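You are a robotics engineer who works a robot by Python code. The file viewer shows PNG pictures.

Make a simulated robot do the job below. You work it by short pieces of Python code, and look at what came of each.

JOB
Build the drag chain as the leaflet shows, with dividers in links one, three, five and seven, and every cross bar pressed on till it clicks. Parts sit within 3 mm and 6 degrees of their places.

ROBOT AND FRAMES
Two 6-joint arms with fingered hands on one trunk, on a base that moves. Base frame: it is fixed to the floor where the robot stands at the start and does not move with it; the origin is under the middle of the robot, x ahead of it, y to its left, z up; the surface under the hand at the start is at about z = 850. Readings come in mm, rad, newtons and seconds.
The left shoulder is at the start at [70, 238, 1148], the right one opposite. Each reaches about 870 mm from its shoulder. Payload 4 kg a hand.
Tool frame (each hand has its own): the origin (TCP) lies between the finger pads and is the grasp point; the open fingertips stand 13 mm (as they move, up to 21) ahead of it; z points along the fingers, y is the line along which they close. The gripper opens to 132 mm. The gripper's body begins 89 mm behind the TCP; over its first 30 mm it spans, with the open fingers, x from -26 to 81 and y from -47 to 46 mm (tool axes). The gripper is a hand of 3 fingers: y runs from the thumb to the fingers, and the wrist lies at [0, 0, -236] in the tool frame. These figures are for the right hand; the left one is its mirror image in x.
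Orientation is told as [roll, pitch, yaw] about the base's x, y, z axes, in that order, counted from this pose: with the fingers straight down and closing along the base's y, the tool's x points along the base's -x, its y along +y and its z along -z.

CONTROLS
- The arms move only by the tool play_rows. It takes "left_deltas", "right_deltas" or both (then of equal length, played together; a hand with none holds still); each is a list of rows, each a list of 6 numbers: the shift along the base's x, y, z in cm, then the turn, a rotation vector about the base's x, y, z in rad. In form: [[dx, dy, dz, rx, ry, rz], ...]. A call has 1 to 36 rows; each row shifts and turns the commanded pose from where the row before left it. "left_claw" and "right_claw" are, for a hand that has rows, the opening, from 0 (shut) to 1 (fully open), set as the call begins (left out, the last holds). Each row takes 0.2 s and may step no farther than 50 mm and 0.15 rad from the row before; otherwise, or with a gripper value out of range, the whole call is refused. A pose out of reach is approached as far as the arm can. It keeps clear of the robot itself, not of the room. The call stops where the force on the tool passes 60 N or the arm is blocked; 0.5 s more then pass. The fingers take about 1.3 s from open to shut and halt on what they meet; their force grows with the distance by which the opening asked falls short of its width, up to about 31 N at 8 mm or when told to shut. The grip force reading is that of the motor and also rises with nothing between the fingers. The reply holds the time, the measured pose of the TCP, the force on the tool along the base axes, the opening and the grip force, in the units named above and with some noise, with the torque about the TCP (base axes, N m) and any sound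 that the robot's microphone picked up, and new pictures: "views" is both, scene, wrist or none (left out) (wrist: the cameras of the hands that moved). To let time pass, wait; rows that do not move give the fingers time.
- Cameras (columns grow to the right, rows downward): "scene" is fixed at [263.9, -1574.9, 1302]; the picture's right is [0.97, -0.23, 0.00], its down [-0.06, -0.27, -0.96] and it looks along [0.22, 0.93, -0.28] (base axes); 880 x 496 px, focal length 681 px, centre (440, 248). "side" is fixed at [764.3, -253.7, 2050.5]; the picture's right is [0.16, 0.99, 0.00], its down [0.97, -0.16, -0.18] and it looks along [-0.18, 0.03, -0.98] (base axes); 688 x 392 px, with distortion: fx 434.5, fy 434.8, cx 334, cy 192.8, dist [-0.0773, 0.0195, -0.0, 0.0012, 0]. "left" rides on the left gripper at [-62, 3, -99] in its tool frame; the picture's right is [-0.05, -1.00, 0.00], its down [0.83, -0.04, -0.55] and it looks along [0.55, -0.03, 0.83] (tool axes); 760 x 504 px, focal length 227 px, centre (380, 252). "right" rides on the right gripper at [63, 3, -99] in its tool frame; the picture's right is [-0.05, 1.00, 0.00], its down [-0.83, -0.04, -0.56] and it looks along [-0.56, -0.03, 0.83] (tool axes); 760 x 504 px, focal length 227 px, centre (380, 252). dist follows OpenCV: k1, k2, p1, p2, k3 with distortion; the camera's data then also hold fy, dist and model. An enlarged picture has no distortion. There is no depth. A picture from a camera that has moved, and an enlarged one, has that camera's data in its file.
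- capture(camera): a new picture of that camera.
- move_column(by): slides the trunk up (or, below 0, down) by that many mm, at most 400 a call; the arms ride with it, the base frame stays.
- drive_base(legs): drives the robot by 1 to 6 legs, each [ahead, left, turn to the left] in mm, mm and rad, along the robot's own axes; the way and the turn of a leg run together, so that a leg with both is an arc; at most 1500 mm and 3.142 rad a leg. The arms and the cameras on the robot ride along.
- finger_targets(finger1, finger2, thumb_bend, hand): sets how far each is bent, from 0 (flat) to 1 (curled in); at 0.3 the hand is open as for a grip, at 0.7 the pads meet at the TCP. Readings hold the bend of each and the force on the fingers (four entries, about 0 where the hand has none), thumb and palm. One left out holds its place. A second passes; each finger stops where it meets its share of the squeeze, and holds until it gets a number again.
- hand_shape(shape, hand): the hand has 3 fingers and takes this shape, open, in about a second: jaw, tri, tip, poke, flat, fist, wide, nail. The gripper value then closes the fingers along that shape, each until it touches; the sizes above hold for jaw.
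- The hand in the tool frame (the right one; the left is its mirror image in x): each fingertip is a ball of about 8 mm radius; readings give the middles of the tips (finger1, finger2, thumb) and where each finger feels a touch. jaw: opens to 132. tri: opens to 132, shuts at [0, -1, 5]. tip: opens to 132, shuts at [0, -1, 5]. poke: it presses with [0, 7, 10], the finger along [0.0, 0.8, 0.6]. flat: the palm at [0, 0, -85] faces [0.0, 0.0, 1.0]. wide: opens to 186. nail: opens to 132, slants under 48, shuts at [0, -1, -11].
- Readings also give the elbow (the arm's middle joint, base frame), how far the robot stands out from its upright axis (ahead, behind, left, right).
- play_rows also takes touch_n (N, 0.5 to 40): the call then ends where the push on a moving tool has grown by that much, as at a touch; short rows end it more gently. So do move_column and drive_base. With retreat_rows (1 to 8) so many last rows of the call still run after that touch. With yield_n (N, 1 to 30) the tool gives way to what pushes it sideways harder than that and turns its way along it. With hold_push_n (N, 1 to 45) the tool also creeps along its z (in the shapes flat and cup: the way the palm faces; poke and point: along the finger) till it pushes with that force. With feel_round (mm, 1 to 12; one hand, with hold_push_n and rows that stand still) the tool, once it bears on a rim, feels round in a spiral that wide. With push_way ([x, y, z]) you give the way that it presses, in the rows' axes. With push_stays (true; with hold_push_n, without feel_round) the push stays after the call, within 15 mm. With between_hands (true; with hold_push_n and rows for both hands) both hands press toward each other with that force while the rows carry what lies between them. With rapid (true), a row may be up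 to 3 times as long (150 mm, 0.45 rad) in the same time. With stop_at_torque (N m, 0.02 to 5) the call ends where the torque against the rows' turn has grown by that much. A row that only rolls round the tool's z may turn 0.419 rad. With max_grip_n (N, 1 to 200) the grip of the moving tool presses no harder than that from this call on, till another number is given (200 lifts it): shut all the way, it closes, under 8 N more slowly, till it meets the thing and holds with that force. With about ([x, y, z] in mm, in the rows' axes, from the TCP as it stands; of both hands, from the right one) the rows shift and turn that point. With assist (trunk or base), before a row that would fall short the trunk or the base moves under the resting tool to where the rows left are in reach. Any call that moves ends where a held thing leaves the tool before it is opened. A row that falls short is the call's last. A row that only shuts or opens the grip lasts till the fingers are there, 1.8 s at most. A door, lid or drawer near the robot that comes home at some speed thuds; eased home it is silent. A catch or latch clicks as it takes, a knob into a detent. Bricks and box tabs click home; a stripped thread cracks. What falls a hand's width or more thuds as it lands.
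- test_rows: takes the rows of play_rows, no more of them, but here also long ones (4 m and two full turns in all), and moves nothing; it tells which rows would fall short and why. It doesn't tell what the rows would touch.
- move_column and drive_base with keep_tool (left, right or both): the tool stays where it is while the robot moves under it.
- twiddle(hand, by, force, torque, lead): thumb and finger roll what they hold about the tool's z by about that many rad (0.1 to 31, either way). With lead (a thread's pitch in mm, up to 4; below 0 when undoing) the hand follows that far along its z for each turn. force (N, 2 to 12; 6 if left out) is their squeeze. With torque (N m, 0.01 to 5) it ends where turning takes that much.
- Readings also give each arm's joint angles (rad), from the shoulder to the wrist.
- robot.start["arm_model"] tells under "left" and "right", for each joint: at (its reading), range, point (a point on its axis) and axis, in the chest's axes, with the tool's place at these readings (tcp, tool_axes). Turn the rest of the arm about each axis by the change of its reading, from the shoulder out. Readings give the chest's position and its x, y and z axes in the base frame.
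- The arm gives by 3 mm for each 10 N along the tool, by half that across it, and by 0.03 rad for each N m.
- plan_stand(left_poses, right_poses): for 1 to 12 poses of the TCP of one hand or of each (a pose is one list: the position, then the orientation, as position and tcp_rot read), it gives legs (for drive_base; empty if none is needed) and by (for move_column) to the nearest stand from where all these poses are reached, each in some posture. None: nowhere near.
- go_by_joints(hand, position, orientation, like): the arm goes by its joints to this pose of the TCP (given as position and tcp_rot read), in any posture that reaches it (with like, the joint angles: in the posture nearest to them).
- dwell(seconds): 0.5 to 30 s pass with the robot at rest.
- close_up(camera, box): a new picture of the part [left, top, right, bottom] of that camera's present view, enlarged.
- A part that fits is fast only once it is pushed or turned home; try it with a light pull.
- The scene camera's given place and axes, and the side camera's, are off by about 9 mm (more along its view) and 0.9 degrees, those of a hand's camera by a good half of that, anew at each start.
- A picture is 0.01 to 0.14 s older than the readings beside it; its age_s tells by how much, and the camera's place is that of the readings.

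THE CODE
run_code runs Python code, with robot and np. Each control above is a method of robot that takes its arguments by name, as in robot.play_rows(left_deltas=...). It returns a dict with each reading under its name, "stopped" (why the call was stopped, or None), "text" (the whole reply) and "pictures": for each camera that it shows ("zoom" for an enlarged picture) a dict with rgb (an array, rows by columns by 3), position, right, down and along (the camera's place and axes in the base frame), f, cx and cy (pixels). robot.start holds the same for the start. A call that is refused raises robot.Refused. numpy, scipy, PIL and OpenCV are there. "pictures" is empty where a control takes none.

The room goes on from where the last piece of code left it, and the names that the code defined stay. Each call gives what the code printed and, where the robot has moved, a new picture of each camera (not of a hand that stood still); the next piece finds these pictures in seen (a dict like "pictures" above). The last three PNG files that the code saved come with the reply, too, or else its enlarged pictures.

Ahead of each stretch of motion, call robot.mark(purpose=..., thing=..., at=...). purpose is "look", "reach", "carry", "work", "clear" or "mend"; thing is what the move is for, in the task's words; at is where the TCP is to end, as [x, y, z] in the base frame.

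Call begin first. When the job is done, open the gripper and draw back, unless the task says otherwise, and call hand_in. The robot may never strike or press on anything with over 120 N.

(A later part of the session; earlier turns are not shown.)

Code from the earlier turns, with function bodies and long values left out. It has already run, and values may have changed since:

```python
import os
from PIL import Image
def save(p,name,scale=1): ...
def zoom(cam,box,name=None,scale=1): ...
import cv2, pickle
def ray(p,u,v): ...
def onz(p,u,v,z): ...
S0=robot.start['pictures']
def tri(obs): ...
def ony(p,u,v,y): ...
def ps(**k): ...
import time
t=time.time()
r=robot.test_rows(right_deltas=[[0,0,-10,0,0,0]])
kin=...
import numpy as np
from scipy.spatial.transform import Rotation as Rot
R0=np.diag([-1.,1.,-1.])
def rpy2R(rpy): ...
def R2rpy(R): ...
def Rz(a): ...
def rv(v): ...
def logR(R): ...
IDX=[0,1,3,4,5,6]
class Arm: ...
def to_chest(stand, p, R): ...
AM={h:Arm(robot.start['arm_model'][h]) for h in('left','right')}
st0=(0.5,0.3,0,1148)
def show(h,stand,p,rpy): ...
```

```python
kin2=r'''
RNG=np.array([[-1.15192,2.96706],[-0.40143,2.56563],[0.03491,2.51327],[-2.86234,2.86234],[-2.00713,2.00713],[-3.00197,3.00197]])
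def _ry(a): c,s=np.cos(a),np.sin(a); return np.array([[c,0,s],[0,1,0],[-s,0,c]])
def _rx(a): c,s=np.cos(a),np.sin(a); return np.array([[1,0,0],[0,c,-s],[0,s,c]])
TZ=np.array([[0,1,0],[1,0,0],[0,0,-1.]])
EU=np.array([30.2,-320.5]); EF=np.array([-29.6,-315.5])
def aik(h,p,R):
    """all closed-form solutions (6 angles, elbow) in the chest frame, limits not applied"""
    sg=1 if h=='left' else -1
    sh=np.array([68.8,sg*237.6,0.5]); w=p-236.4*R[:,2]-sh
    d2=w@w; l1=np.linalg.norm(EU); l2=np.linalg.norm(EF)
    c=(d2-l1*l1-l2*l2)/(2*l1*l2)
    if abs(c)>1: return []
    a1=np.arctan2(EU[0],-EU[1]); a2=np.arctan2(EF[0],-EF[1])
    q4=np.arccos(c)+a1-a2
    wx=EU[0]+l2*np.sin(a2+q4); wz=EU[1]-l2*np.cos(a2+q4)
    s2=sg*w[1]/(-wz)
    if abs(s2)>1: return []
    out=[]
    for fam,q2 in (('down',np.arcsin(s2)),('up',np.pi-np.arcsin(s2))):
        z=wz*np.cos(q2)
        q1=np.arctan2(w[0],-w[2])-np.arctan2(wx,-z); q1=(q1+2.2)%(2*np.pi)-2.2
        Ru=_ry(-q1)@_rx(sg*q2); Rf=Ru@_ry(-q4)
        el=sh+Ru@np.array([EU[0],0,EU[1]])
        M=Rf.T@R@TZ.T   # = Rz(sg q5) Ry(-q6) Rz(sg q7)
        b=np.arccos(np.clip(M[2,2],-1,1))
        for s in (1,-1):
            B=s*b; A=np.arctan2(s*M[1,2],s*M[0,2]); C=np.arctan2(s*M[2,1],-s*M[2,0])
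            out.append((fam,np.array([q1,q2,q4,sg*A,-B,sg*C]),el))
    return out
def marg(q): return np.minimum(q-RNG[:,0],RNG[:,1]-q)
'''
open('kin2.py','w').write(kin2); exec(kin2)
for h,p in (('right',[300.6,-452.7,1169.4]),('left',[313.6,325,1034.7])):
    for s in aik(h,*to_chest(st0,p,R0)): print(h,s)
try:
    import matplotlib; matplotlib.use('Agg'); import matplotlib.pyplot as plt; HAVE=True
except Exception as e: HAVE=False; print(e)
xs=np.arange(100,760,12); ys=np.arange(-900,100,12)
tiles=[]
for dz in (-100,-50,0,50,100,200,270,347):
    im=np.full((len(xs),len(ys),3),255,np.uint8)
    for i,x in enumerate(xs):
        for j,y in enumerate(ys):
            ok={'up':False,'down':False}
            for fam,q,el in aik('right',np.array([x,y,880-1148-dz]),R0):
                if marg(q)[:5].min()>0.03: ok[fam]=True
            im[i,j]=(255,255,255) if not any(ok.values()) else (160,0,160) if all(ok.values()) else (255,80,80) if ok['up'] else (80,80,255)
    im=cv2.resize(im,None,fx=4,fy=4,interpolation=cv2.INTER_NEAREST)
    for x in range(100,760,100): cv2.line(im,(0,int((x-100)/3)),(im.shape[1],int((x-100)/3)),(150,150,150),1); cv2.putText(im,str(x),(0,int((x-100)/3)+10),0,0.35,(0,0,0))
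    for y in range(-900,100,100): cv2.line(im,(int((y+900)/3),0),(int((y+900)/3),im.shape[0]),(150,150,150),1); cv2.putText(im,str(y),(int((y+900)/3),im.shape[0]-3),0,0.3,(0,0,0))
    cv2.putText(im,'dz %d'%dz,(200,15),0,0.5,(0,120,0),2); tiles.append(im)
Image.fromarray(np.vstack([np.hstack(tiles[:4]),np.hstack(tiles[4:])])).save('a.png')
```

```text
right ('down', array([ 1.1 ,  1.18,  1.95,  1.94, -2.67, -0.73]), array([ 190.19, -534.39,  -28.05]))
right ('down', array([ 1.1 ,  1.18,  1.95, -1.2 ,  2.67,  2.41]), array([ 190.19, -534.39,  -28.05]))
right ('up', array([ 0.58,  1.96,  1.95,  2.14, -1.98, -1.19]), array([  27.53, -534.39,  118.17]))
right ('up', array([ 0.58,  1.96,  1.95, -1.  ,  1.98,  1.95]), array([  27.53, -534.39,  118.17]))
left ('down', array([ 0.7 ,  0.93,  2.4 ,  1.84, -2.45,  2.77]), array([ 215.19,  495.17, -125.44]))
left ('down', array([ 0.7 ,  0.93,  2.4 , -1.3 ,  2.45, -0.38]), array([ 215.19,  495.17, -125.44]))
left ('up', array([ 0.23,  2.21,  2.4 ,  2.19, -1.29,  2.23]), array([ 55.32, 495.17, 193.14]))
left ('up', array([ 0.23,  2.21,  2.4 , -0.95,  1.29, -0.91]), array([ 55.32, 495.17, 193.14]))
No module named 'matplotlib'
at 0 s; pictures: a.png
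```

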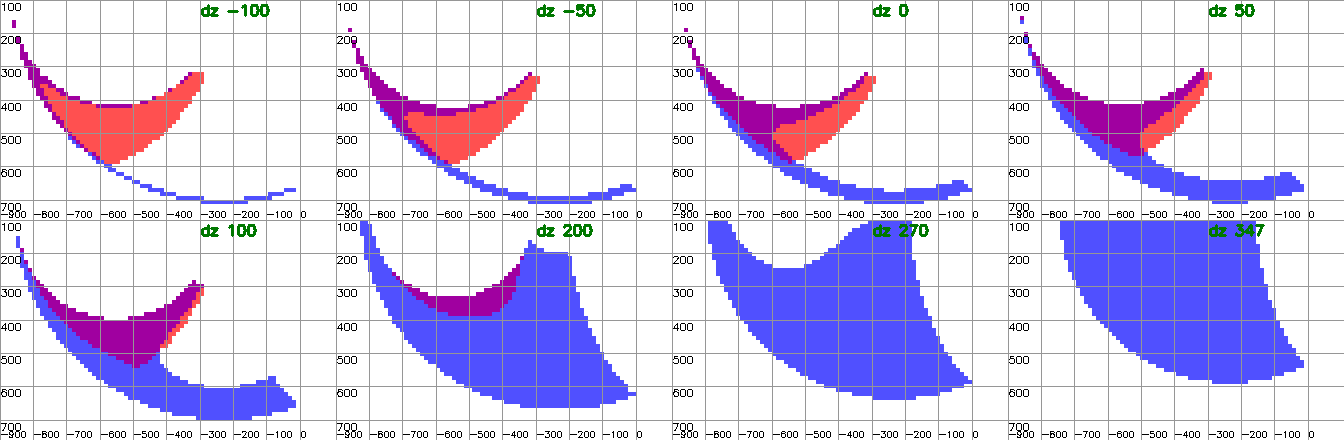

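```python
vis=r'''
import numpy as np, cv2
from scipy.ndimage import map_coordinates
from PIL import Image
# ---------- models: lists of convex prisms (A,B rings of n points) ----------
def pr_v(poly,v0,v1):
    poly=np.asarray(poly,float);n=len(poly)
    return np.array([np.c_[poly[:,0],np.full(n,v0),poly[:,1]],np.c_[poly[:,0],np.full(n,v1),poly[:,1]]])
def box(u0,u1,v0,v1,w0,w1): return pr_v([(u0,w0),(u1,w0),(u1,w1),(u0,w1)],v0,v1)
def arc(uc,wc,R,a0,a1,n): a=np.radians(np.linspace(a0,a1,n)); return list(zip(uc+R*np.cos(a),wc+R*np.sin(a)))
def cheek_in(P,uc,u1):
    H=P['H'];return [(u1,0),(u1,H)]+arc(uc,H/2,H/2,90,270,9)
def hook(P,uc,u0,v0,v1):
    H=P['H'];R=H/2;s=P['s'];ch=P['ch'];cw=P['cw'];hs=np.sqrt(R*R-s*s)
    return [pr_v([(u0,0),(uc-s-cw,0),(uc-s,ch),(uc-s,P['hh']),(u0,H)],v0,v1),
            pr_v([(uc-s,P['st']),(uc+s,P['st']),(uc+s,R+hs),(uc-s,P['hh'])],v0,v1),
            pr_v([(uc+s,R+hs),(uc+s,ch),(uc+s+cw,R-np.sqrt(R*R-(s+cw)**2))]+arc(uc,R,R,-45,45,5),v0,v1)]
def m_link(P):
    o=[];a=P['a'];p=P['P']/2;H=P['H']
    for g in(1,-1):
        wi=g*P['Wi'];wo=g*P['Wo']
        o.append(box(-a,a,wi,wo,0,P['hn']))
        o.append(box(-a,-a+P['tp'],wi,wo,P['hn'],H));o.append(box(a-P['tp'],a,wi,wo,P['hn'],H))
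        o.append(pr_v(cheek_in(P,-p,-a),wi,g*(P['Wi']+P['ti'])))
        o.append(pr_v(arc(-p,H/2,P['rp'],0,330,12),g*(P['Wi']+P['ti']),g*P['Wp']))
        o+=hook(P,p,a,g*(P['Wo']-P['to']),wo)
    o.append(box(-a,a,-P['Wi'],P['Wi'],0,P['tf']))
    o.append(box(-P['su'],P['su'],-P['sv'],P['sv'],P['tf'],P['sh']))
    return o
def m_end(P):  # origin: as a link's; hooks at +P/2
    o=[];a=P['a'];p=P['P']/2;H=P['H']
    for g in(1,-1):
        wi=g*P['Wi'];wo=g*P['Wo']
        o.append(pr_v([(a,0),(a,H),(P['e1'],H),(P['e2'],P['eh']),(P['e2'],0)],wi,wo))
        o+=hook(P,p,a,g*(P['Wo']-P['to']),wo)
    o.append(box(P['e3'],a,-P['Wi'],P['Wi'],0,P['ef']))
    return o
def m_fix(P):  # origin: as a link's (link 0); pins at -P/2
    o=[];a=P['a'];p=P['P']/2;H=P['H']
    for g in(1,-1):
        wi=g*P['Wi'];wo=g*P['Wo']
        o.append(pr_v([(-a,0),(-a,H),(P['f1'],H),(P['f2'],P['fh']),(P['f2'],0)],wi,wo))
        o.append(pr_v(cheek_in(P,-p,-a),wi,g*(P['Wi']+P['ti'])))
        o.append(pr_v(arc(-p,H/2,P['rp'],0,330,12),g*(P['Wi']+P['ti']),g*P['Wp']))
    o.append(box(-a,P['f3'],-P['Wo'],P['Wo'],0,P['ff']))
    return o
def m_bar(P):  # long along v, origin under the legs
    o=[box(-P['bu'],P['bu'],-P['bv'],P['bv'],P['bl'],P['bl']+P['bt'])]
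    for g in(1,-1): o.append(box(-P['blu'],P['blu'],g*P['bl0'],g*P['bl1'],0,P['bl']))
    return o
def m_div(P): return [box(-P['du'],P['du'],-P['dv'],P['dv'],0,P['dh'])]
SH=dict(link='H s ch cw hh st a P Wi Wo hn tp ti rp Wp to tf su sv sh'.split(),end='H s ch cw hh st a P Wi Wo to e1 e2 e3 eh ef'.split(),
        fix='H a P Wi Wo ti rp Wp f1 f2 f3 fh ff'.split(),bar='bu bv bl bt blu bl0 bl1'.split(),div='du dv dh'.split())
MOD=dict(link=m_link,end=m_end,fix=m_fix,bar=m_bar,div=m_div)
def contrast(rgb,kind):
    a=rgb.astype(np.float32)
    if kind=='link': return -a.mean(2)
    if kind in('end','fix'): return -a[...,0]
    if kind=='bar': return (a[...,0]+a[...,1])/2-a[...,2]
    if kind=='div': return a[...,0]-a[...,2]
def orth(R): u,_,v=np.linalg.svd(R); return u@v
SIX=['0','1','2','3','4','5']
class View:
    def __init__(s,p,cam,shot):
        s.rgb=np.asarray(p['rgb']).astype(np.uint8);s.f=p['f'];s.cx=p['cx'];s.cy=p['cy'];s.cam=cam;s.shot=shot
        s.R=orth(np.array([p['right'],p['down'],p['along']],float));s.t=np.array(p['position'],float);s.c={}
    def keys(s): return [s.cam+k for k in SIX]+([s.shot+'_'+k for k in SIX] if s.shot else [])
    def pose(s,P):
        c=np.array([P.get(s.cam+k,0.) for k in SIX])
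        if s.shot: c=c+np.array([P.get(s.shot+'_'+k,0.) for k in SIX])
        return rv(c[3:]*1e-3)@s.R,s.t+s.R.T@c[:3]
    def proj(s,P,X):
        R,t=s.pose(P);Y=(np.asarray(X,float)-t)@R.T
        return np.stack([s.cx+s.f*Y[...,0]/Y[...,2],s.cy+s.f*Y[...,1]/Y[...,2]],-1)
    def depth(s,P,X): R,t=s.pose(P);return (np.asarray(X,float)-t)@R[2]
    def ray(s,P,u,v):
        R,t=s.pose(P);d=R.T@np.array([(u-s.cx)/s.f,(v-s.cy)/s.f,1]);return t,d/np.linalg.norm(d)
    def onz(s,P,u,v,z): o,d=s.ray(P,u,v);return o+d*(z-o[2])/d[2]
    def con(s,kind):
        if kind not in s.c: s.c[kind]=cv2.GaussianBlur(contrast(s.rgb,kind),(0,0),0.8)
        return s.c[kind]
class Obj:
    """pose keys: name_x,_y,_a (mrad), z = P[zkey]+name_z, tilts name_rx,_ry (mrad about its u and v, at height 20)"""
    def __init__(s,name,kind,zkey='zt'): s.name=name;s.kind=kind;s.zkey=zkey
    def keys(s): return [s.name+k for k in('_x','_y','_z','_a','_rx','_ry')]+[s.zkey]
    def pose(s,P):
        n=s.name;Q=Rz(P[n+'_a']*1e-3);T=rv([P.get(n+'_rx',0)*1e-3,P.get(n+'_ry',0)*1e-3,0]);c=np.array([0,0,20.])
        return Q@T,np.array([P[n+'_x'],P[n+'_y'],P[s.zkey]+P.get(n+'_z',0)])+Q@(c-T@c)
    def set(s,P,R,t):
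        n=s.name;a=np.arctan2(R[1,0],R[0,0])
        for _ in range(3): w=logR(Rz(-a)@R);a+=w[2]
        w=logR(Rz(-a)@R);c=np.array([0,0,20.]);o=t+R@c-c
        P[n+'_x'],P[n+'_y'],P[n+'_z'],P[n+'_a'],P[n+'_rx'],P[n+'_ry']=o[0],o[1],o[2]-P[s.zkey],a*1e3,w[0]*1e3,w[1]*1e3
    def world(s,P,L): R,t=s.pose(P);return L@R.T+t
    def prisms(s,P): return [s.world(P,p) for p in MOD[s.kind](P)]
def flat(prs): return np.vstack([p.reshape(-1,3) for p in prs])
def mask_of(V,P,objs,ss=1):
    m=np.zeros((V.rgb.shape[0]*ss,V.rgb.shape[1]*ss),np.uint8)
    for o in objs:
        for p in o.prisms(P):
            X=p.reshape(-1,3)
            if V.depth(P,X).min()<5: continue
            uv=np.clip(V.proj(P,X)*ss-0.5,-20000,20000)
            cv2.fillConvexPoly(m,cv2.convexHull(np.round(uv*16).astype(np.int32)),1,cv2.LINE_8,4)
    return m
def samples(V,P,o,others=(),step=6,gap=2.5):
    prs=o.prisms(P);out=[];k=0;m=mask_of(V,P,[o]+list(others));h,w=m.shape
    for p in prs:
        X=p.reshape(-1,3)
        if V.depth(P,X).min()>5:
            uv=V.proj(P,X);hull=cv2.convexHull(uv.astype(np.float32),returnPoints=False).ravel();c=uv.mean(0)
            for i,j in zip(hull,np.roll(hull,-1)):
                d=uv[j]-uv[i];L=np.linalg.norm(d)
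                if L<4 or L>5000: continue
                n=np.array([d[1],-d[0]])/L
                if n@(uv[i]-c)<0: n=-n
                N=max(1,int(L/step));zi,zj=V.depth(P,X[[i,j]])
                for t in (np.arange(N)+0.5)/N:
                    q=uv[i]+t*d;e=q+gap*n;e2=q+2*gap*n
                    if not(4<e2[0]<w-4 and 4<e2[1]<h-4): continue
                    if m[int(e[1]),int(e[0])] or m[int(e2[1]),int(e2[0])]: continue
                    out.append((k+i,k+j,t*zi/(t*zi+(1-t)*zj),n[0],n[1],q[0],q[1]))
        k+=len(X)
    return np.array(out).reshape(-1,7)
THR=dict(link=14,end=14,fix=12,bar=16,div=16)
INS=dict(link=-62,end=-60,fix=-62,bar=35,div=40)
def match(V,P,o,rng,others=(),step=6):
    S=samples(V,P,o,others,step)
    if len(S)==0: return None
    C=V.con(o.kind);d=np.arange(-rng-3,rng+3.01,0.5)
    pts=S[:,None,5:7]+d[None,:,None]*S[:,None,3:5]
    pr=map_coordinates(C,[pts[...,1]-0.5,pts[...,0]-0.5],order=1,mode='nearest')
    g=(pr[:,:-4]-pr[:,4:]);dd=d[2:-2]
    ins=np.c_[pr[:,:1].repeat(3,1),pr[:,:-7]]>INS[o.kind]
    sc=g*ins*np.exp(-0.5*(dd/(1.2*rng+1))**2);sc[:,:3]=0;sc[:,-3:]=0
    k=sc.argmax(1);r=np.arange(len(S));k=np.clip(k,2,len(dd)-3)
    for _ in range(2): k=np.clip(k+(g[r,k+1]>g[r,k])-1*((g[r,k-1]>g[r,k])&(g[r,k-1]>g[r,k+1])),2,len(dd)-3)
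    ok=(g[r,k]>THR[o.kind])&(sc.max(1)>0)
    den=g[r,k-1]-2*g[r,k]+g[r,k+1];off=dd[k]+np.clip(0.25*(g[r,k-1]-g[r,k+1])/np.where(abs(den)<1e-6,-1,den),-.5,.5)
    tg=S[:,5:7]+off[:,None]*S[:,3:5]
    if getattr(V,'bad',None) is not None: ok&=V.bad[S[:,6].astype(int),S[:,5].astype(int)]==0
    if ok.sum()<3: return None
    return dict(V=V,o=o,i=S[ok,0].astype(int),j=S[ok,1].astype(int),t=S[ok,2][:,None],n=S[ok,3:5],tg=tg[ok],N=len(S))
def edge_block(M,P,mm=0.25,free=None):
    V=M['V'];o=M['o'];L0=flat(MOD[o.kind](P));sh=set(SH[o.kind])
    z=V.depth(P,o.world(P,L0).mean(0));sig=np.hypot(mm*V.f/z,0.7)
    def f(P,key=None):
        L=flat(MOD[o.kind](P)) if key in sh else L0
        X=o.world(P,L[M['i']]*(1-M['t'])+L[M['j']]*M['t'])
        return (((V.proj(P,X)-M['tg'])*M['n']).sum(1)+P.get('bias_'+o.kind,0.)*V.f/z)/sig
    M['sig']=sig;M['mmpx']=z/V.f
    return f,V.keys()+o.keys()+SH[o.kind]+['bias_'+o.kind],min(1.,np.sqrt(40./len(M['i'])))
def point_block(V,name,uv,sig=1.):
    def f(P,key=None): return (V.proj(P,[P[name+'_x'],P[name+'_y'],P[name+'_z']])-uv)/sig
    return f,V.keys()+[name+'_x',name+'_y',name+'_z'],1.
def solve(P,blocks,prior,it=3):
    keys=list(prior);ix={k:i for i,k in enumerate(keys)};n=len(keys)
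    for k in keys: P.setdefault(k,prior[k][0])
    for _ in range(it):
        A=np.diag([1/prior[k][1]**2 for k in keys]);b=np.array([(prior[k][0]-P[k])/prior[k][1]**2 for k in keys])
        for f,ks,wt in blocks:
            r=f(P);ks=[k for k in dict.fromkeys(ks) if k in ix]
            if not ks: continue
            J=np.empty((len(r),len(ks)))
            for c,k in enumerate(ks):
                v=P[k];P[k]=v+0.01;J[:,c]=(f(P,k)-r)/0.01;P[k]=v
            s=max(1.5,1.5*np.median(abs(r))) if len(r)>6 else 1e3
            w=wt*wt/(1+(r/s)**2);I=[ix[k] for k in ks]
            A[np.ix_(I,I)]+=J.T@(J*w[:,None]);b[I]-=J.T@(w*r)
        d=np.linalg.solve(A,b)
        for k,x in zip(keys,d): P[k]+=x
    return dict(zip(keys,np.sqrt(np.diag(np.linalg.inv(A)))))
def overlay(V,P,objs,Ms=(),scale=2,crop=True,wire=False,pad=25,gam=0.7):
    im=(255*(V.rgb/255.)**gam).astype(np.uint8)
    im=cv2.resize(im,None,fx=scale,fy=scale,interpolation=cv2.INTER_CUBIC);al=[]
    for o in objs:
        if wire:
            for p in o.prisms(P):
                if V.depth(P,p.reshape(-1,3)).min()<5: continue
                uv=np.round((V.proj(P,p)*scale-0.5)*16).astype(np.int32)
                cv2.polylines(im,[uv[0],uv[1]],True,(0,255,0),1,cv2.LINE_AA,4)
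                for a,b in zip(uv[0],uv[1]): cv2.line(im,tuple(map(int,a)),tuple(map(int,b)),(0,255,0),1,cv2.LINE_AA,4)
        else:
            for q in samples(V,P,o,step=2.5)[:,5:7]: cv2.circle(im,(int(q[0]*scale),int(q[1]*scale)),1,(0,255,0),-1)
        al.append(V.proj(P,flat(o.prisms(P))))
    for M in Ms:
        if M and M['V'] is V:
            for q in M['tg']: cv2.circle(im,(int(q[0]*scale),int(q[1]*scale)),1,(255,0,0),-1)
    if crop and al:
        al=np.vstack(al);a=np.clip((al.min(0)-pad)*scale,0,im.shape[1::-1]).astype(int);b=np.clip((al.max(0)+pad)*scale,0,im.shape[1::-1]).astype(int)
        if (b-a).min()>10: im=im[a[1]:b[1],a[0]:b[0]]
    return im
def montage(ims,name,cols=3,cell=(500,380)):
    rows=(len(ims)+cols-1)//cols;out=np.zeros((rows*cell[1],cols*cell[0],3),np.uint8)
    for k,im in enumerate(ims):
        s=min(cell[0]/im.shape[1],cell[1]/im.shape[0]);im=cv2.resize(im,(int(im.shape[1]*s),int(im.shape[0]*s)),interpolation=cv2.INTER_AREA if s<1 else cv2.INTER_CUBIC)
        r,c=divmod(k,cols);out[r*cell[1]:r*cell[1]+im.shape[0],c*cell[0]:c*cell[0]+im.shape[1]]=im
    Image.fromarray(out).save(name)
'''
open('vis.py','w').write(vis); exec(vis)
SIZE=dict(scene=(880,496),side=(688,392),left=(760,504),right=(760,504))
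def zv(cam,box,shot=None):
    return View(zoom(cam,box),cam,shot)
# pictures picked by hand above, again as views
Va=zv('scene',[545,300,691,382]); Vb=zv('scene',[410,270,556,352]); Vc=zv('scene',[250,205,396,287]); Vd=zv('scene',[330,295,476,377]); Ve=zv('scene',[450,320,596,402])
Vl1=zv('left',[590,0,760,130],'l0'); Vl2=zv('left',[530,120,760,250],'l0')
Vr1=zv('right',[560,95,690,180],'r0'); Vr2=zv('right',[240,195,430,315],'r0'); Vr3=zv('right',[260,110,386,194],'r0')
Vs1=zv('side',[135,180,335,350]); Vs2=zv('side',[170,70,460,200]); Vs3=zv('side',[300,240,500,340])
Vc2=zv('scene',[260,300,406,382])
save({'rgb':Vr3.rgb},'a.png',1.5); save({'rgb':Vc2.rgb},'b.png',1.5)
```

```text
at 0 s; pictures: a.png, b.png
```

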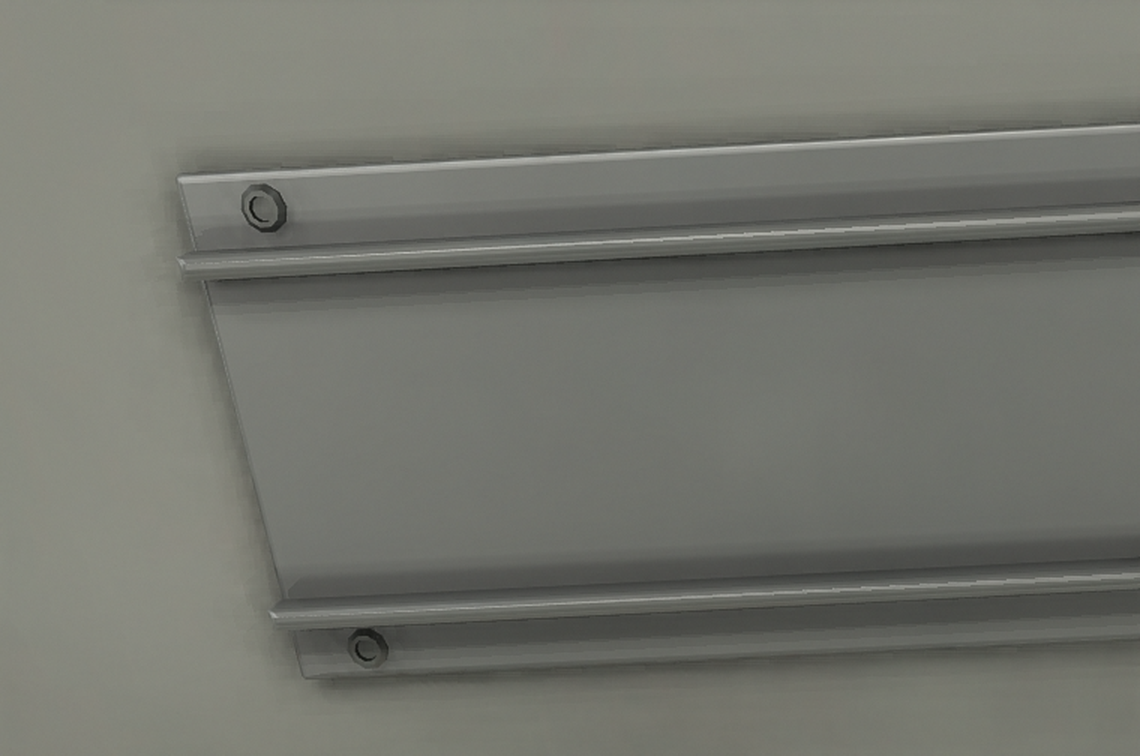

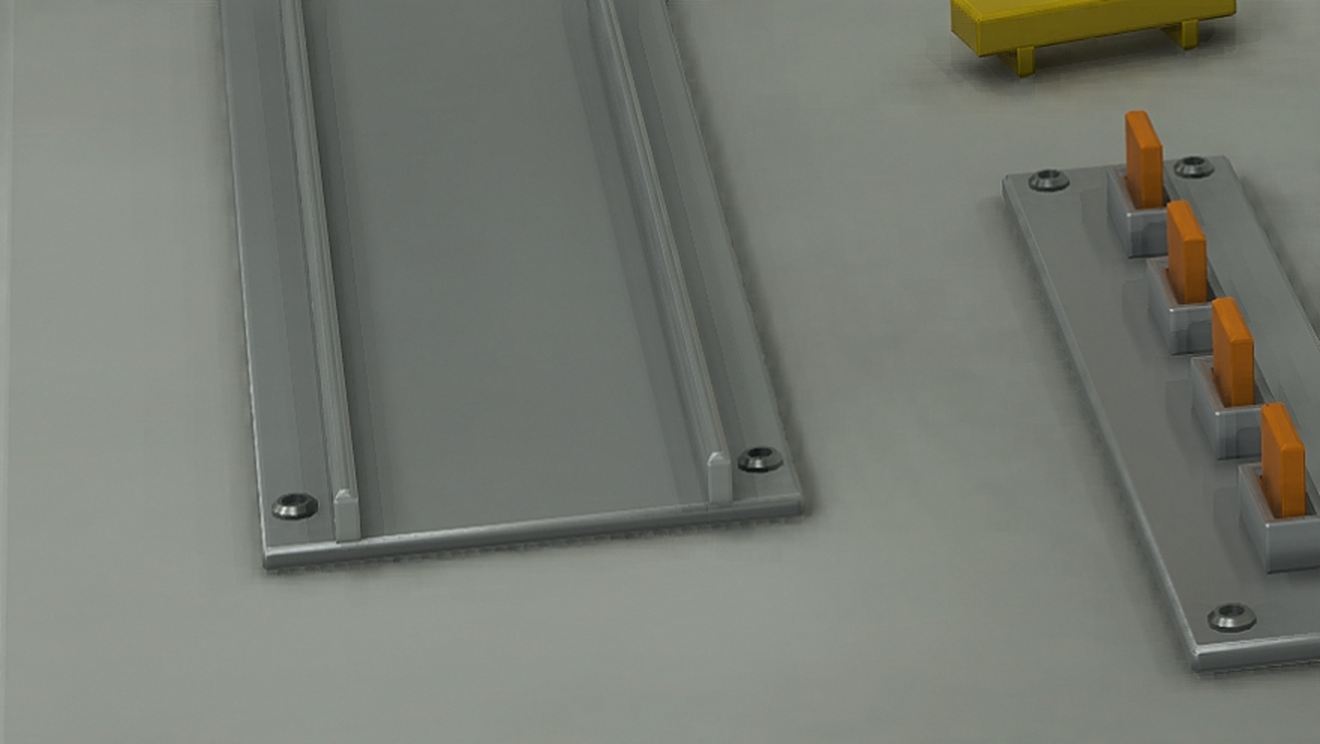

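```python
P=dict(zt=850.,H=34.,s=4.3,ch=5.,cw=2.5,hh=33.4,st=21.5,a=11.,P=56.,Wi=20.,Wo=28.,hn=29.,tp=2.5,ti=3.5,rp=4.,Wp=28.,to=3.5,tf=3.,su=11.,sv=5.,sh=13.,
  e1=-10.,e2=-35.,e3=-45.,eh=10.,ef=6.,f1=10.,f2=35.,f3=45.,fh=10.,ff=6.,bu=8.,bv=28.,bl=6.,bt=8.,blu=8.,bl0=16.5,bl1=19.5,du=9.,dv=2.,dh=26.)
PTS=dict(RS1=[(Vc,361,539,1.8),(Vl2,686,563,1.6),(Vr1,819,182,1.6),(Vs2,1116,202,2.2)],
RS2=[(Vc,735,514,1.8),(Vl2,963,219,1.6),(Vr1,569,675,1.6),(Vs2,1142,330,2.2)],
RS3=[(Vr3,262,209,1.5),(Vc2,294,500,1.5),(Vs2,142,358,2.2)],RS4=[(Vr3,366,649,1.5),(Vc2,760,454,1.5),(Vs2,157,489,2.2)],
BS1=[(Vc,505,521,1.8),(Vl2,928,467,1.6),(Vr1,627,392,1.6),(Vs2,1086,250,2.2)],BS2=[(Vc,602,515,1.8),(Vl2,1008,379,1.6),(Vr1,566,520,1.6),(Vs2,1092,283,2.2)],
HS1=[(Vd,499,265,1.8),(Vr2,1006,177,2),(Vs2,370,571,2.2)],HS2=[(Vd,674,248,1.8),(Vr2,1015,281,2),(Vs2,376,620,2.2)],
HS3=[(Vd,719,787,1.8),(Vr2,214,213,2),(Vs2,23,628,2.2)],HS4=[(Vd,923,765,1.8),(Vr2,249,315,2),(Vs2,27,677,2.2)],
pA=[(Va,186,250,1.8),(Vs1,656,453,2.2)],pB=[(Va,500,206,1.8),(Vs1,703,548,2.2)])
PTS.pop('pA');PTS.pop('pB')
PRI={}
for c,(a,b) in dict(scene=(7,12),side=(7,12),left=(3.5,7),right=(3.5,7)).items():
    for k in range(6): PRI[c+str(k)]=(0.,a if k<3 else b)
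def shot_prior(s): return {s+'_'+str(k):(0.,0.3 if k<3 else 1.2) for k in range(6)}
PRI.update(shot_prior('l0'));PRI.update(shot_prior('r0'))
PRI['zt']=(850.,3.); PRI['hs']=(6.,1.)
PB=[]
for n,obs in PTS.items():
    V,u,v,s=obs[-1];X=V.onz({},u/s,v/s,856)
    for k,x in zip('xyz',X): PRI[n+'_'+k]=(x,100.)
    for V,u,v,s in obs: PB.append(point_block(V,n,np.array([u,v])/s,1.))
    if n[0]!='B': PB.append(((lambda P,key=None,n=n: np.array([(P[n+'_z']-P['zt']-P['hs'])/0.1])),[n+'_z','zt','hs'],1.))
sd_=solve(P,PB,PRI,6)
for c in('scene','side','left','right'): print(c,np.array([P[c+k] for k in SIX]),np.array([sd_[c+k] for k in SIX]))
for n in PTS: print(n,np.array([P[n+'_'+k] for k in 'xyz']),np.array([sd_[n+'_'+k] for k in 'xyz']),[np.round(V.proj(P,[P[n+'_'+k] for k in 'xyz'])-np.array([u,v])/s,1).tolist() for V,u,v,s in PTS[n]])
print(P['zt'])
```

```text
scene [ -0.73   4.53   1.81  -2.26  -3.99 -10.49] [4.91 2.72 5.43 1.29 3.56 2.2 ]
side [-1.52  0.42 -7.65 -2.16  9.83 -1.62] [5.98 6.17 4.34 5.14 4.74 3.75]
left [ 0.42 -1.49  1.66  1.03  3.51  3.64] [3.1  2.86 2.7  5.47 5.7  5.36]
right [  0.84  -1.48   1.22 -10.02  -6.09   1.27] [2.76 2.58 2.28 4.73 3.37 3.46]
RS1 [270.57 -36.63 858.73] [3.21 2.89 2.22] [[0.5, 1.7], [0.6, 0.2], [0.7, -0.1], [0.2, -0.0]]
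RS2 [348.44 -36.58 858.73] [3.18 2.92 2.22] [[0.4, 0.1], [0.2, -0.1], [0.2, -0.5], [-0.0, 0.1]]
RS3 [ 270.41 -595.63  858.75] [2.79 2.82 2.22] [[0.1, -0.3], [0.3, 0.4], [0.2, -0.2]]
RS4 [ 348.35 -596.04  858.67] [2.79 2.82 2.22] [[-0.7, 0.3], [-0.3, -1.5], [-0.2, 0.0]]
BS1 [299.6  -60.57 868.  ] [3.16 2.9  2.23] [[-0.4, -0.5], [-0.3, 0.2], [-0.2, 0.4], [-0.1, -0.1]]
BS2 [319.46 -60.62 868.18] [3.15 2.91 2.23] [[-0.5, -1.6], [-0.5, -0.2], [-0.7, 0.1], [0.1, -0.2]]
HS1 [ 415.35 -484.11  858.74] [2.79 2.73 2.22] [[-0.1, 0.4], [0.3, 0.0], [-0.0, 0.3]]
HS2 [ 443.47 -484.18  858.74] [2.81 2.75 2.22] [[-0.1, 0.3], [0.2, 0.1], [0.1, 0.2]]
HS3 [ 415.34 -677.96  858.75] [2.89 2.99 2.22] [[-0.1, 0.5], [0.5, 0.1], [-0.3, -0.0]]
HS4 [ 443.28 -678.23  858.74] [2.91 3.   2.22] [[0.1, 0.1], [0.2, -0.2], [-0.1, -0.0]]
852.4575681825684
at 0 s; pictures: none, as the robot has not moved
```

```python
OB={}
def add(name,kind,X,ang,z=0.):
    OB[name]=Obj(name,kind);P[name+'_x'],P[name+'_y'],P[name+'_z'],P[name+'_a']=X[0],X[1],z,ang*1e3
def link_from(V,s,hooks,pins,kind='link',name=None):
    h=np.mean([V.onz(P,u/s,v/s,P['zt']+17) for u,v in hooks],0);p=np.mean([V.onz(P,u/s,v/s,P['zt']+17) for u,v in pins],0)
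    add(name,kind,(h+p)/2,np.arctan2(*(h-p)[1::-1])); print(name,(h+p)/2,np.degrees(P[name+'_a']/1e3),np.linalg.norm(h-p))
link_from(Vs2,2.2,[(1413,171),(1422,259)],[(1265,188),(1271,261)],name='LA')
link_from(Vs2,2.2,[(1299,352),(1290,441)],[(1450,373),(1444,449)],name='LB')
link_from(Vs1,2.2,[(718,81),(799,31)],[(803,199),(871,157)],name='LC')
link_from(Vs1,2.2,[(859,456),(927,385)],[(756,346),(813,289)],name='LD')
link_from(Vs1,2.2,[(433,574),(524,535)],[(388,429),(464,397)],name='LE')
link_from(Vs1,2.2,[(431,657),(440,757)],[(589,640),(598,723)],name='LF')
link_from(Vs1,2.2,[(999,534),(1084,576)],[(934,680),(1006,716)],name='LG')
link_from(Vs1,2.2,[(321,227),(337,320)],[(496,204),(506,272)],name='END',kind='end')
def bar_from(V,s,a,b,name):
    a=V.onz(P,a[0]/s,a[1]/s,P['zt']+14);b=V.onz(P,b[0]/s,b[1]/s,P['zt']+14);d=b-a
    add(name,'bar',(a+b)/2,np.arctan2(d[1],d[0])-np.pi/2);print(name,(a+b)/2,np.degrees(P[name+'_a']/1e3),np.linalg.norm(d))
bar_from(Vs2,2.2,(500,535),(536,629),'b1');bar_from(Vs1,2.2,(670,450),(690,551),'b2');bar_from(Vs1,2.2,(737,717),(827,766),'b3')
bar_from(Vs3,2,(143,438),(257,522),'b4');bar_from(Vs3,2,(618,455),(714,352),'b5');bar_from(Vs3,2,(828,303),(897,431),'b6');bar_from(Vs3,2,(1024,349),(1067,489),'b7')
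add('FIX','fix',[309.5,-88],np.pi/2,4.)
for i in range(4): add('d%d'%(i+1),'div',[429.4,-513-45.4*i],np.pi/2,4.)
V0={c:View({k:v for k,v in S0[c].items()},c,None) for c in S0}
def aim(cam,X,Vfull=None,shot=None,mag=6):
    Vf=Vfull or V0[cam];uv=Vf.proj(P,X)
    if cam=='side':
        a=(uv-[Vf.cx,Vf.cy])/Vf.f;r2=a@a;uv=np.array([Vf.cx,Vf.cy])+Vf.f*a*(1-0.0773*r2+0.0195*r2*r2)
    W,H=SIZE[cam];w,h=W/mag/2,H/mag/2;u=np.clip(uv[0],w,W-w);v=np.clip(uv[1],h,H-h)
    return zv(cam,[u-w,v-h,u+w,v+h],shot)
def ctr(n,w=17): return OB[n].world(P,np.array([0,0,w],float))
PAIRS=[(Va,['LE','LF','b2']),(Vb,['LC','LD']),(Vc,['LA','LB','FIX']),(Vd,['b1','d1','d2','d3','d4']),(Ve,['END']),(Vl1,['LB']),(Vl2,['LA','FIX']),(Vr1,['FIX']),(Vr2,['END','LC','b1','d1','d2','d3','d4'])]
PAIRS+=[(aim('scene',ctr('LG')),['LG','b4','b3']),(aim('scene',ctr('b6')),['b5','b6','b7'])]
PAIRS+=[(aim('side',(ctr('LA')+ctr('LB')+ctr('FIX'))/3),['LA','LB','FIX']),(aim('side',(ctr('LC')+ctr('b1'))/2),['LC','b1']),(aim('side',ctr('d2')),['d1','d2','d3','d4']),
  (aim('side',(ctr('LD')+ctr('b2'))/2),['LD','b2']),(aim('side',(ctr('END')+ctr('LE'))/2),['END']),(aim('side',(ctr('LF')+ctr('b3')+ctr('LE'))/3+[-20,0,0]),['LE','LF','b3']),(aim('side',(ctr('LG')+ctr('b4'))/2),['LG','b4']),(aim('side',ctr('b6')),['b5','b6','b7'])]
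PAIRS+=[(aim('right',(ctr('LE')+ctr('LF')+ctr('b2'))/3,shot='r0'),['LE','LF','b2','b3']),(aim('right',(ctr('LG')+ctr('LD')+ctr('b4'))/3,shot='r0'),['LG','LD','b4']),(aim('right',ctr('LA'),shot='r0'),['LA']),(aim('right',ctr('LB'),shot='r0'),['LB'])]
montage([overlay(V,P,[OB[n] for n in ns],scale=1) for V,ns in PAIRS[:9]],'a.png')
```

```text
LA [306.68  84.97 869.46] 84.24340980618993 84.41482112904527
LB [415.35  78.42 869.46] -105.30460673967092 84.47252163088048
LC [ 537.11 -492.37  869.46] -155.3699878288192 84.35691689361573
LD [ 681.08 -487.59  869.46] 38.36081452102955 84.02623482803074
LE [ 708.21 -705.46  869.46] 14.730375005405868 83.56199019691368
LF [ 825.09 -682.83  869.46] -90.44845747223526 85.78888214639478
LG [ 832.96 -415.75  869.46] 144.2893673058813 83.83000314776187
END [ 579.96 -714.    869.46] -87.68272108715165 97.33839401843089
b1 [ 436.87 -402.92  866.46] -77.59579385904796 57.34030325157887
b2 [ 737.67 -583.52  866.46] -85.28169656468961 56.06043925948565
b3 [ 873.17 -543.87  866.46] -36.40903001051286 55.65157064573889
b4 [ 846.42 -293.82  866.46] -44.89628631733578 55.204265411494426
b5 [ 847.38 -107.43  866.46] 36.17790862557319 55.557535998683235
b6 [846.12 -28.32 866.46] -72.27192154905691 55.55965545164704
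b7 [877.44  38.66 866.46] -84.55267883115113 55.57743838751386
at 0 s; pictures: a.png
```

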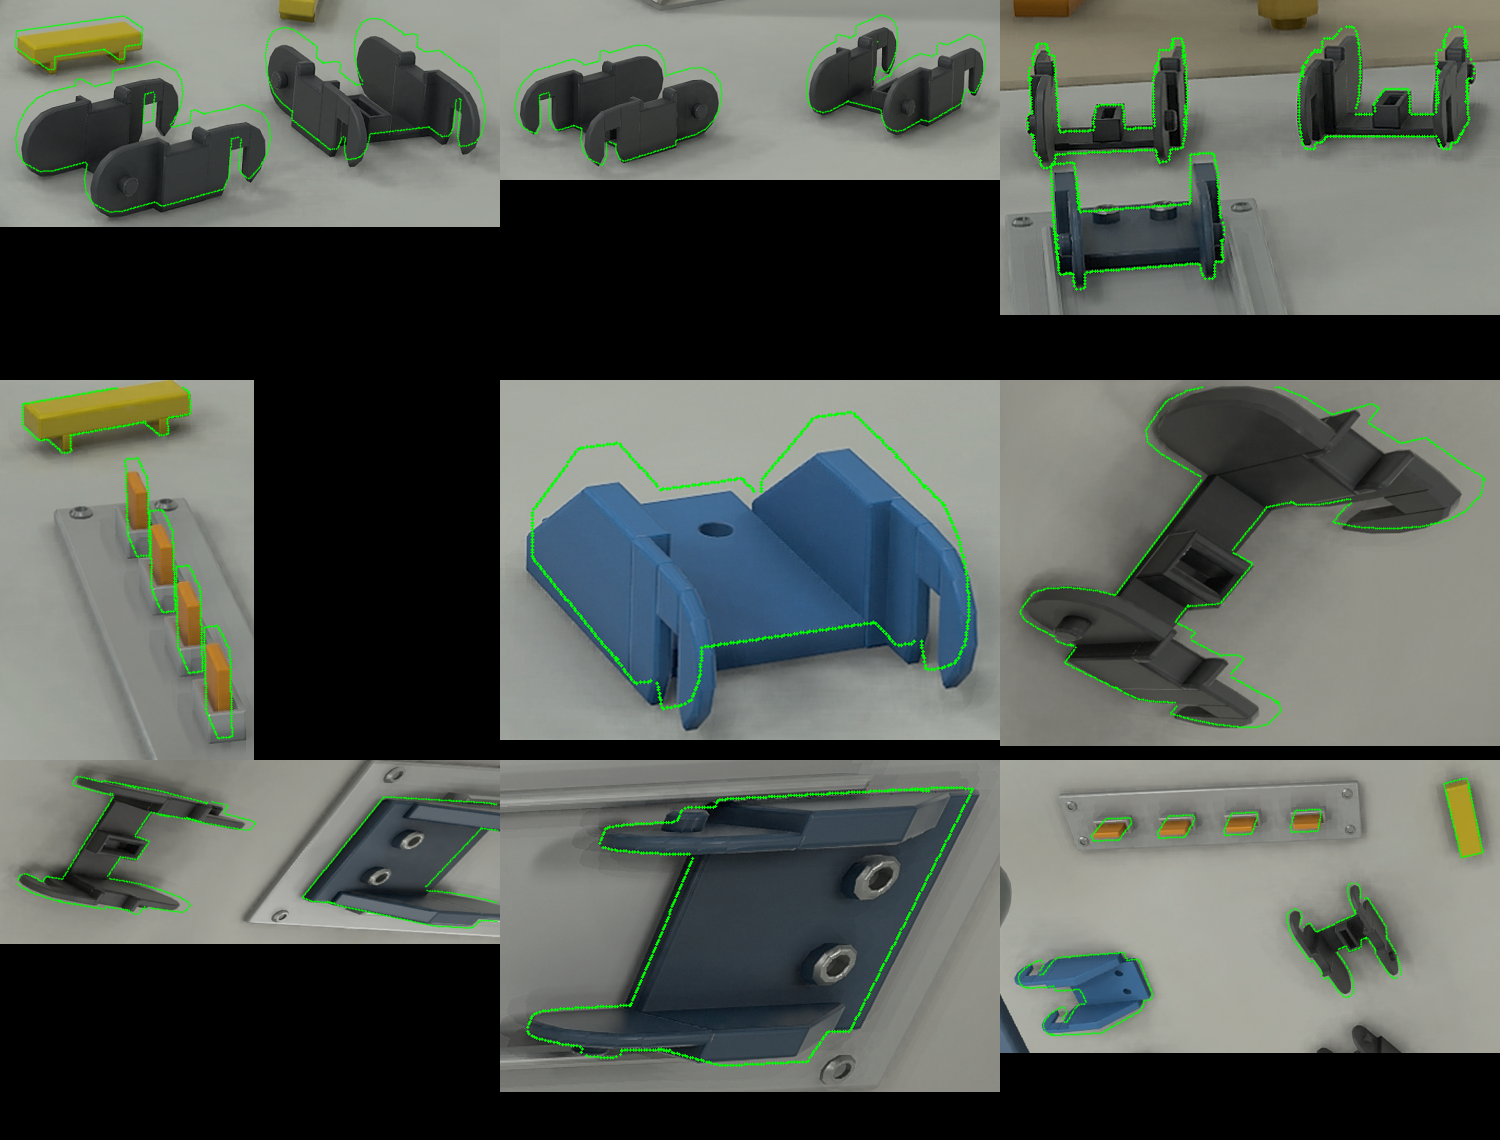

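```python
vis=vis.replace("o.append(box(-a,-a+P['tp'],wi,wo,P['hn'],H));o.append(box(a-P['tp'],a,wi,wo,P['hn'],H))","o.append(box(-a,-a+P['tp'],wi,wo,P['hn'],P['hp']));o.append(box(a-P['tp'],a,wi,wo,P['hn'],P['hp']))").replace("link='H s","link='hp H s")
vis=vis.replace("MOD=dict(link","MOD=dict(sock=lambda P:[box(-12,12,-5,5,0,10.5)],link")
open('vis.py','w').write(vis); exec(vis)
for V,_ in PAIRS: V.__class__=View
P.update(H=30.,hp=31.,hn=26.,st=19.5,hh=29.4,P=54.,dh=23.,bt=7.,du=8.)
for n in list(OB): OB[n]=Obj(n,OB[n].kind)
def occl(n):
    if n[0]=='d' and n[1].isdigit(): return [Obj(n,'sock')]
    return []
def objprior(n,z=0.,xy=20.): return {n+'_x':(P[n+'_x'],xy),n+'_y':(P[n+'_y'],xy),n+'_a':(P[n+'_a'],200.)}
for n in OB: PRI.update(objprior(n))
PRI['FIX_z']=(4.,0.7)
for k in set(sum([SH[k] for k in SH],[])): PRI[k]=(P[k],2.)
for k in('e1','e2','e3','f1','f2','f3'): PRI[k]=(P[k],5.)
t=time.time()
for rng in (22,14,9,6,4,3):
    Ms=[match(V,P,OB[n],rng if V.cam!='side' else min(rng,8),occl(n),step=7) for V,ns in PAIRS for n in ns]
    B=PB+[edge_block(M,P) for M in Ms if M]
    sd_=solve(P,B,PRI if rng<20 else {k:v for k,v in PRI.items() if k not in sum(SH.values(),[])},2)
    print(rng,np.median(np.concatenate([abs(b[0](P))*M['sig']*M['mmpx'] for b,M in zip(B[len(PB):],[m for m in Ms if m])])),time.time()-t)
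print({k:round(P[k],2) for k in dict.fromkeys(sum(SH.values(),[]))},P['zt'],P['FIX_z'],P['hs'])
for c in('scene','side','left','right'): print(c,np.array([P[c+k] for k in SIX]),np.array([sd_[c+k] for k in SIX]))
for n in OB: print(n,round(P[n+'_x'],1),round(P[n+'_y'],1),round(np.degrees(P[n+'_a']/1e3),1),end='; ')
montage([overlay(V,P,[OB[n] for n in ns],scale=2) for V,ns in [(Va,['LE']),(Va,['LF']),(Ve,['END']),(Vl1,['LB']),(Vr1,['FIX']),(Vd,['b1','d1','d2'])]],'a.png',cell=(600,480))
```

```text
22 0.39231841737265777 2.3435189723968506
14 0.39460126815978014 6.628618240356445
9 0.25155177817126934 12.051757574081421
6 0.2728790901959046 16.351866245269775
4 0.28310097168802495 20.23472762107849
3 0.2595802166206036 25.479215621948242
{'hp': np.float64(30.68), 'H': np.float64(29.77), 's': np.float64(4.41), 'ch': np.float64(5.06), 'cw': np.float64(2.39), 'hh': np.float64(29.38), 'st': np.float64(19.25), 'a': np.float64(11.23), 'P': np.float64(54.32), 'Wi': np.float64(20.1), 'Wo': np.float64(27.94), 'hn': np.float64(25.92), 'tp': np.float64(2.82), 'ti': np.float64(3.39), 'rp': np.float64(4.05), 'Wp': np.float64(27.95), 'to': np.float64(3.41), 'tf': np.float64(2.74), 'su': np.float64(11.08), 'sv': np.float64(5.04), 'sh': np.float64(12.82), 'e1': np.float64(-11.25), 'e2': np.float64(-38.27), 'e3': np.float64(-46.77), 'eh': np.float64(6.46), 'ef': np.float64(4.94), 'f1': np.float64(11.12), 'f2': np.float64(37.96), 'f3': np.float64(49.79), 'fh': np.float64(9.09), 'ff': np.float64(5.5), 'bu': np.float64(7.96), 'bv': np.float64(28.06), 'bl': np.float64(5.87), 'bt': np.float64(7.12), 'blu': np.float64(7.94), 'bl0': np.float64(16.66), 'bl1': np.float64(19.45), 'du': np.float64(7.73), 'dv': np.float64(2.13), 'dh': np.float64(22.25)} 852.8265743157883 4.175336962479614 5.6509374104104335
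scene [-3.74  4.16  1.04 -3.05 -5.72 -3.07] [4.09 1.84 2.72 0.12 2.63 0.77]
side [-1.83  1.34 -7.83 -3.06  9.24 -1.53] [2.35 2.29 2.25 0.98 0.84 2.7 ]
left [-0.08 -1.52  1.96  2.64  3.93  6.44] [2.18 2.36 2.09 1.98 2.26 2.66]
right [  0.52  -1.11   1.93 -11.96  -6.97   1.63] [2.06 1.99 1.9  1.22 1.9  2.52]
LA 306.2 86.1 83.3; LB 415.0 79.6 -107.2; LC 537.2 -492.7 -156.1; LD 681.3 -487.3 37.6; LE 708.6 -705.4 14.8; LF 825.1 -683.1 -90.2; LG 833.4 -415.8 144.6; END 579.6 -719.6 -85.5; b1 437.1 -402.8 -78.1; b2 738.1 -583.6 -84.5; b3 873.6 -543.9 -36.0; b4 846.5 -293.7 -44.3; b5 847.5 -106.6 36.2; b6 846.5 -27.3 -72.1; b7 877.8 39.5 -84.8; FIX 309.2 -90.1 90.0; d1 429.2 -511.9 90.4; d2 429.2 -557.8 90.5; d3 429.2 -603.8 90.5; d4 429.3 -649.7 90.5;
at 0 s; pictures: a.png
```

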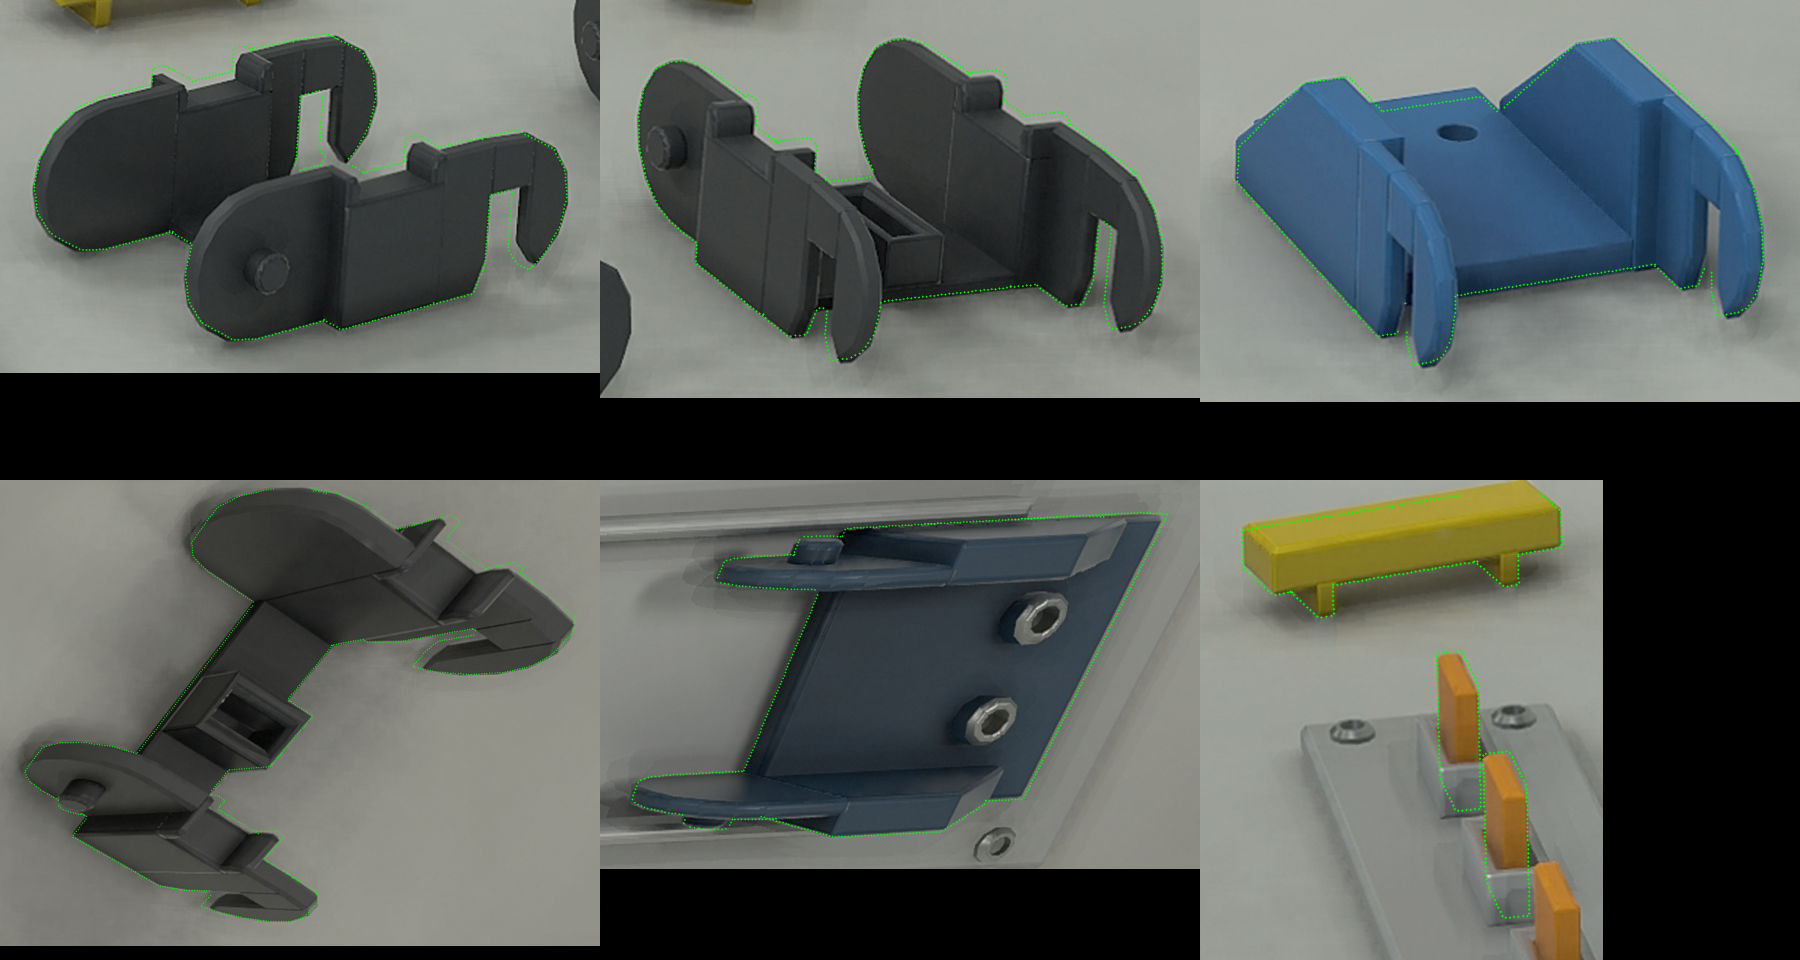

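```python
vis=vis.replace("""        L=flat(MOD[o.kind](P)) if key in sh else L0
""","""        L=local(o.kind,P)
""").replace("def mask_of(","""_LC={}
def local(kind,P):
    k=(kind,)+tuple(P[x] for x in SH[kind])
    if k not in _LC:
        if len(_LC)>500: _LC.clear()
        _LC[k]=flat(MOD[kind](P))
    return _LC[k]
def mask_of(""")
open('vis.py','w').write(vis); exec(vis)
for V,_ in PAIRS: V.__class__=View
for n in list(OB): OB[n]=Obj(n,OB[n].kind)
P.update(hn=24.5,hp=29.5,s=5.)
t=time.time()
for rng in (9,7,6,4,3,3):
    Ms=[match(V,P,OB[n],rng if V.cam!='side' else min(rng,5),occl(n),step=6) for V,ns in PAIRS for n in ns]
    B=PB+[edge_block(M,P) for M in Ms if M]
    sd_=solve(P,B,PRI,2)
    print(rng,np.median(np.concatenate([abs(b[0](P))*M['sig']*M['mmpx'] for b,M in zip(B[len(PB):],[m for m in Ms if m])])),time.time()-t)
def rep(objs=True):
    print({k:float(round(P[k],2)) for k in list(dict.fromkeys(sum(SH.values(),[])))+['zt','FIX_z','hs']})
    for c in('scene','side','left','right'): print(c,np.array([P[c+k] for k in SIX]),np.array([sd_.get(c+k,0) for k in SIX]))
    if objs:
        for n in OB: print(n,round(P[n+'_x'],1),round(P[n+'_y'],1),round(np.degrees(P[n+'_a']/1e3),1),end='; ')
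rep()
montage([overlay(V,P,[OB[n] for n in ns],scale=2) for V,ns in [(Va,['LE']),(Va,['LF']),(Ve,['END']),(Vl1,['LB']),(Vr1,['FIX']),(Vd,['b1','d1','d2'])]],'a.png',cell=(600,480))
```

```text
9 0.12524277855747554 2.811324119567871
7 0.12442692624200594 5.676194429397583
6 0.12351908267409953 8.655620574951172
4 0.12120613072198382 11.663514375686646
3 0.11948568143068414 14.717435598373413
3 0.11948630566904697 17.458531856536865
{'hp': 29.29, 'H': 29.32, 's': 5.03, 'ch': 6.54, 'cw': 2.73, 'hh': 29.24, 'st': 19.21, 'a': 11.91, 'P': 56.03, 'Wi': 20.2, 'Wo': 27.79, 'hn': 24.4, 'tp': 2.82, 'ti': 3.12, 'rp': 3.93, 'Wp': 27.52, 'to': 3.16, 'tf': 2.34, 'su': 11.95, 'sv': 5.33, 'sh': 11.52, 'e1': -12.08, 'e2': -39.92, 'e3': -49.92, 'eh': 7.26, 'ef': 5.37, 'f1': 11.65, 'f2': 38.43, 'f3': 49.14, 'fh': 8.65, 'ff': 5.26, 'bu': 7.61, 'bv': 27.73, 'bl': 6.22, 'bt': 7.93, 'blu': 7.86, 'bl0': 16.1, 'bl1': 19.52, 'du': 8.87, 'dv': 1.84, 'dh': 21.37, 'zt': 852.96, 'FIX_z': 4.18, 'hs': 5.66}
scene [-3.99  4.07  1.59 -3.05 -5.87 -3.08] [4.12 1.92 4.38 0.11 2.63 0.76]
side [-1.4   2.03 -7.28 -3.65  9.69 -1.81] [2.33 2.31 3.41 0.9  0.78 2.7 ]
left [ 0.2  -1.41  1.97  2.3   3.7   6.7 ] [2.66 2.36 2.09 1.84 2.2  2.64]
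right [  0.61  -1.12   1.99 -11.91  -6.77   1.54] [2.12 2.   1.97 1.21 1.9  2.52]
LA 306.3 85.9 83.3; LB 415.1 79.3 -107.2; LC 537.1 -492.7 -156.1; LD 681.2 -487.3 37.6; LE 708.4 -705.3 14.8; LF 824.9 -683.0 -90.3; LG 833.2 -415.9 144.6; END 579.4 -719.5 -85.4; b1 437.0 -402.8 -78.1; b2 737.9 -583.6 -84.5; b3 873.3 -544.0 -36.0; b4 846.2 -293.8 -44.3; b5 847.3 -106.9 36.2; b6 846.2 -27.6 -72.2; b7 877.6 39.2 -84.9; FIX 309.4 -90.0 90.0; d1 429.2 -511.8 90.3; d2 429.2 -557.8 90.4; d3 429.2 -603.7 90.6; d4 429.2 -649.6 90.5;
at 0 s; pictures: a.png
```

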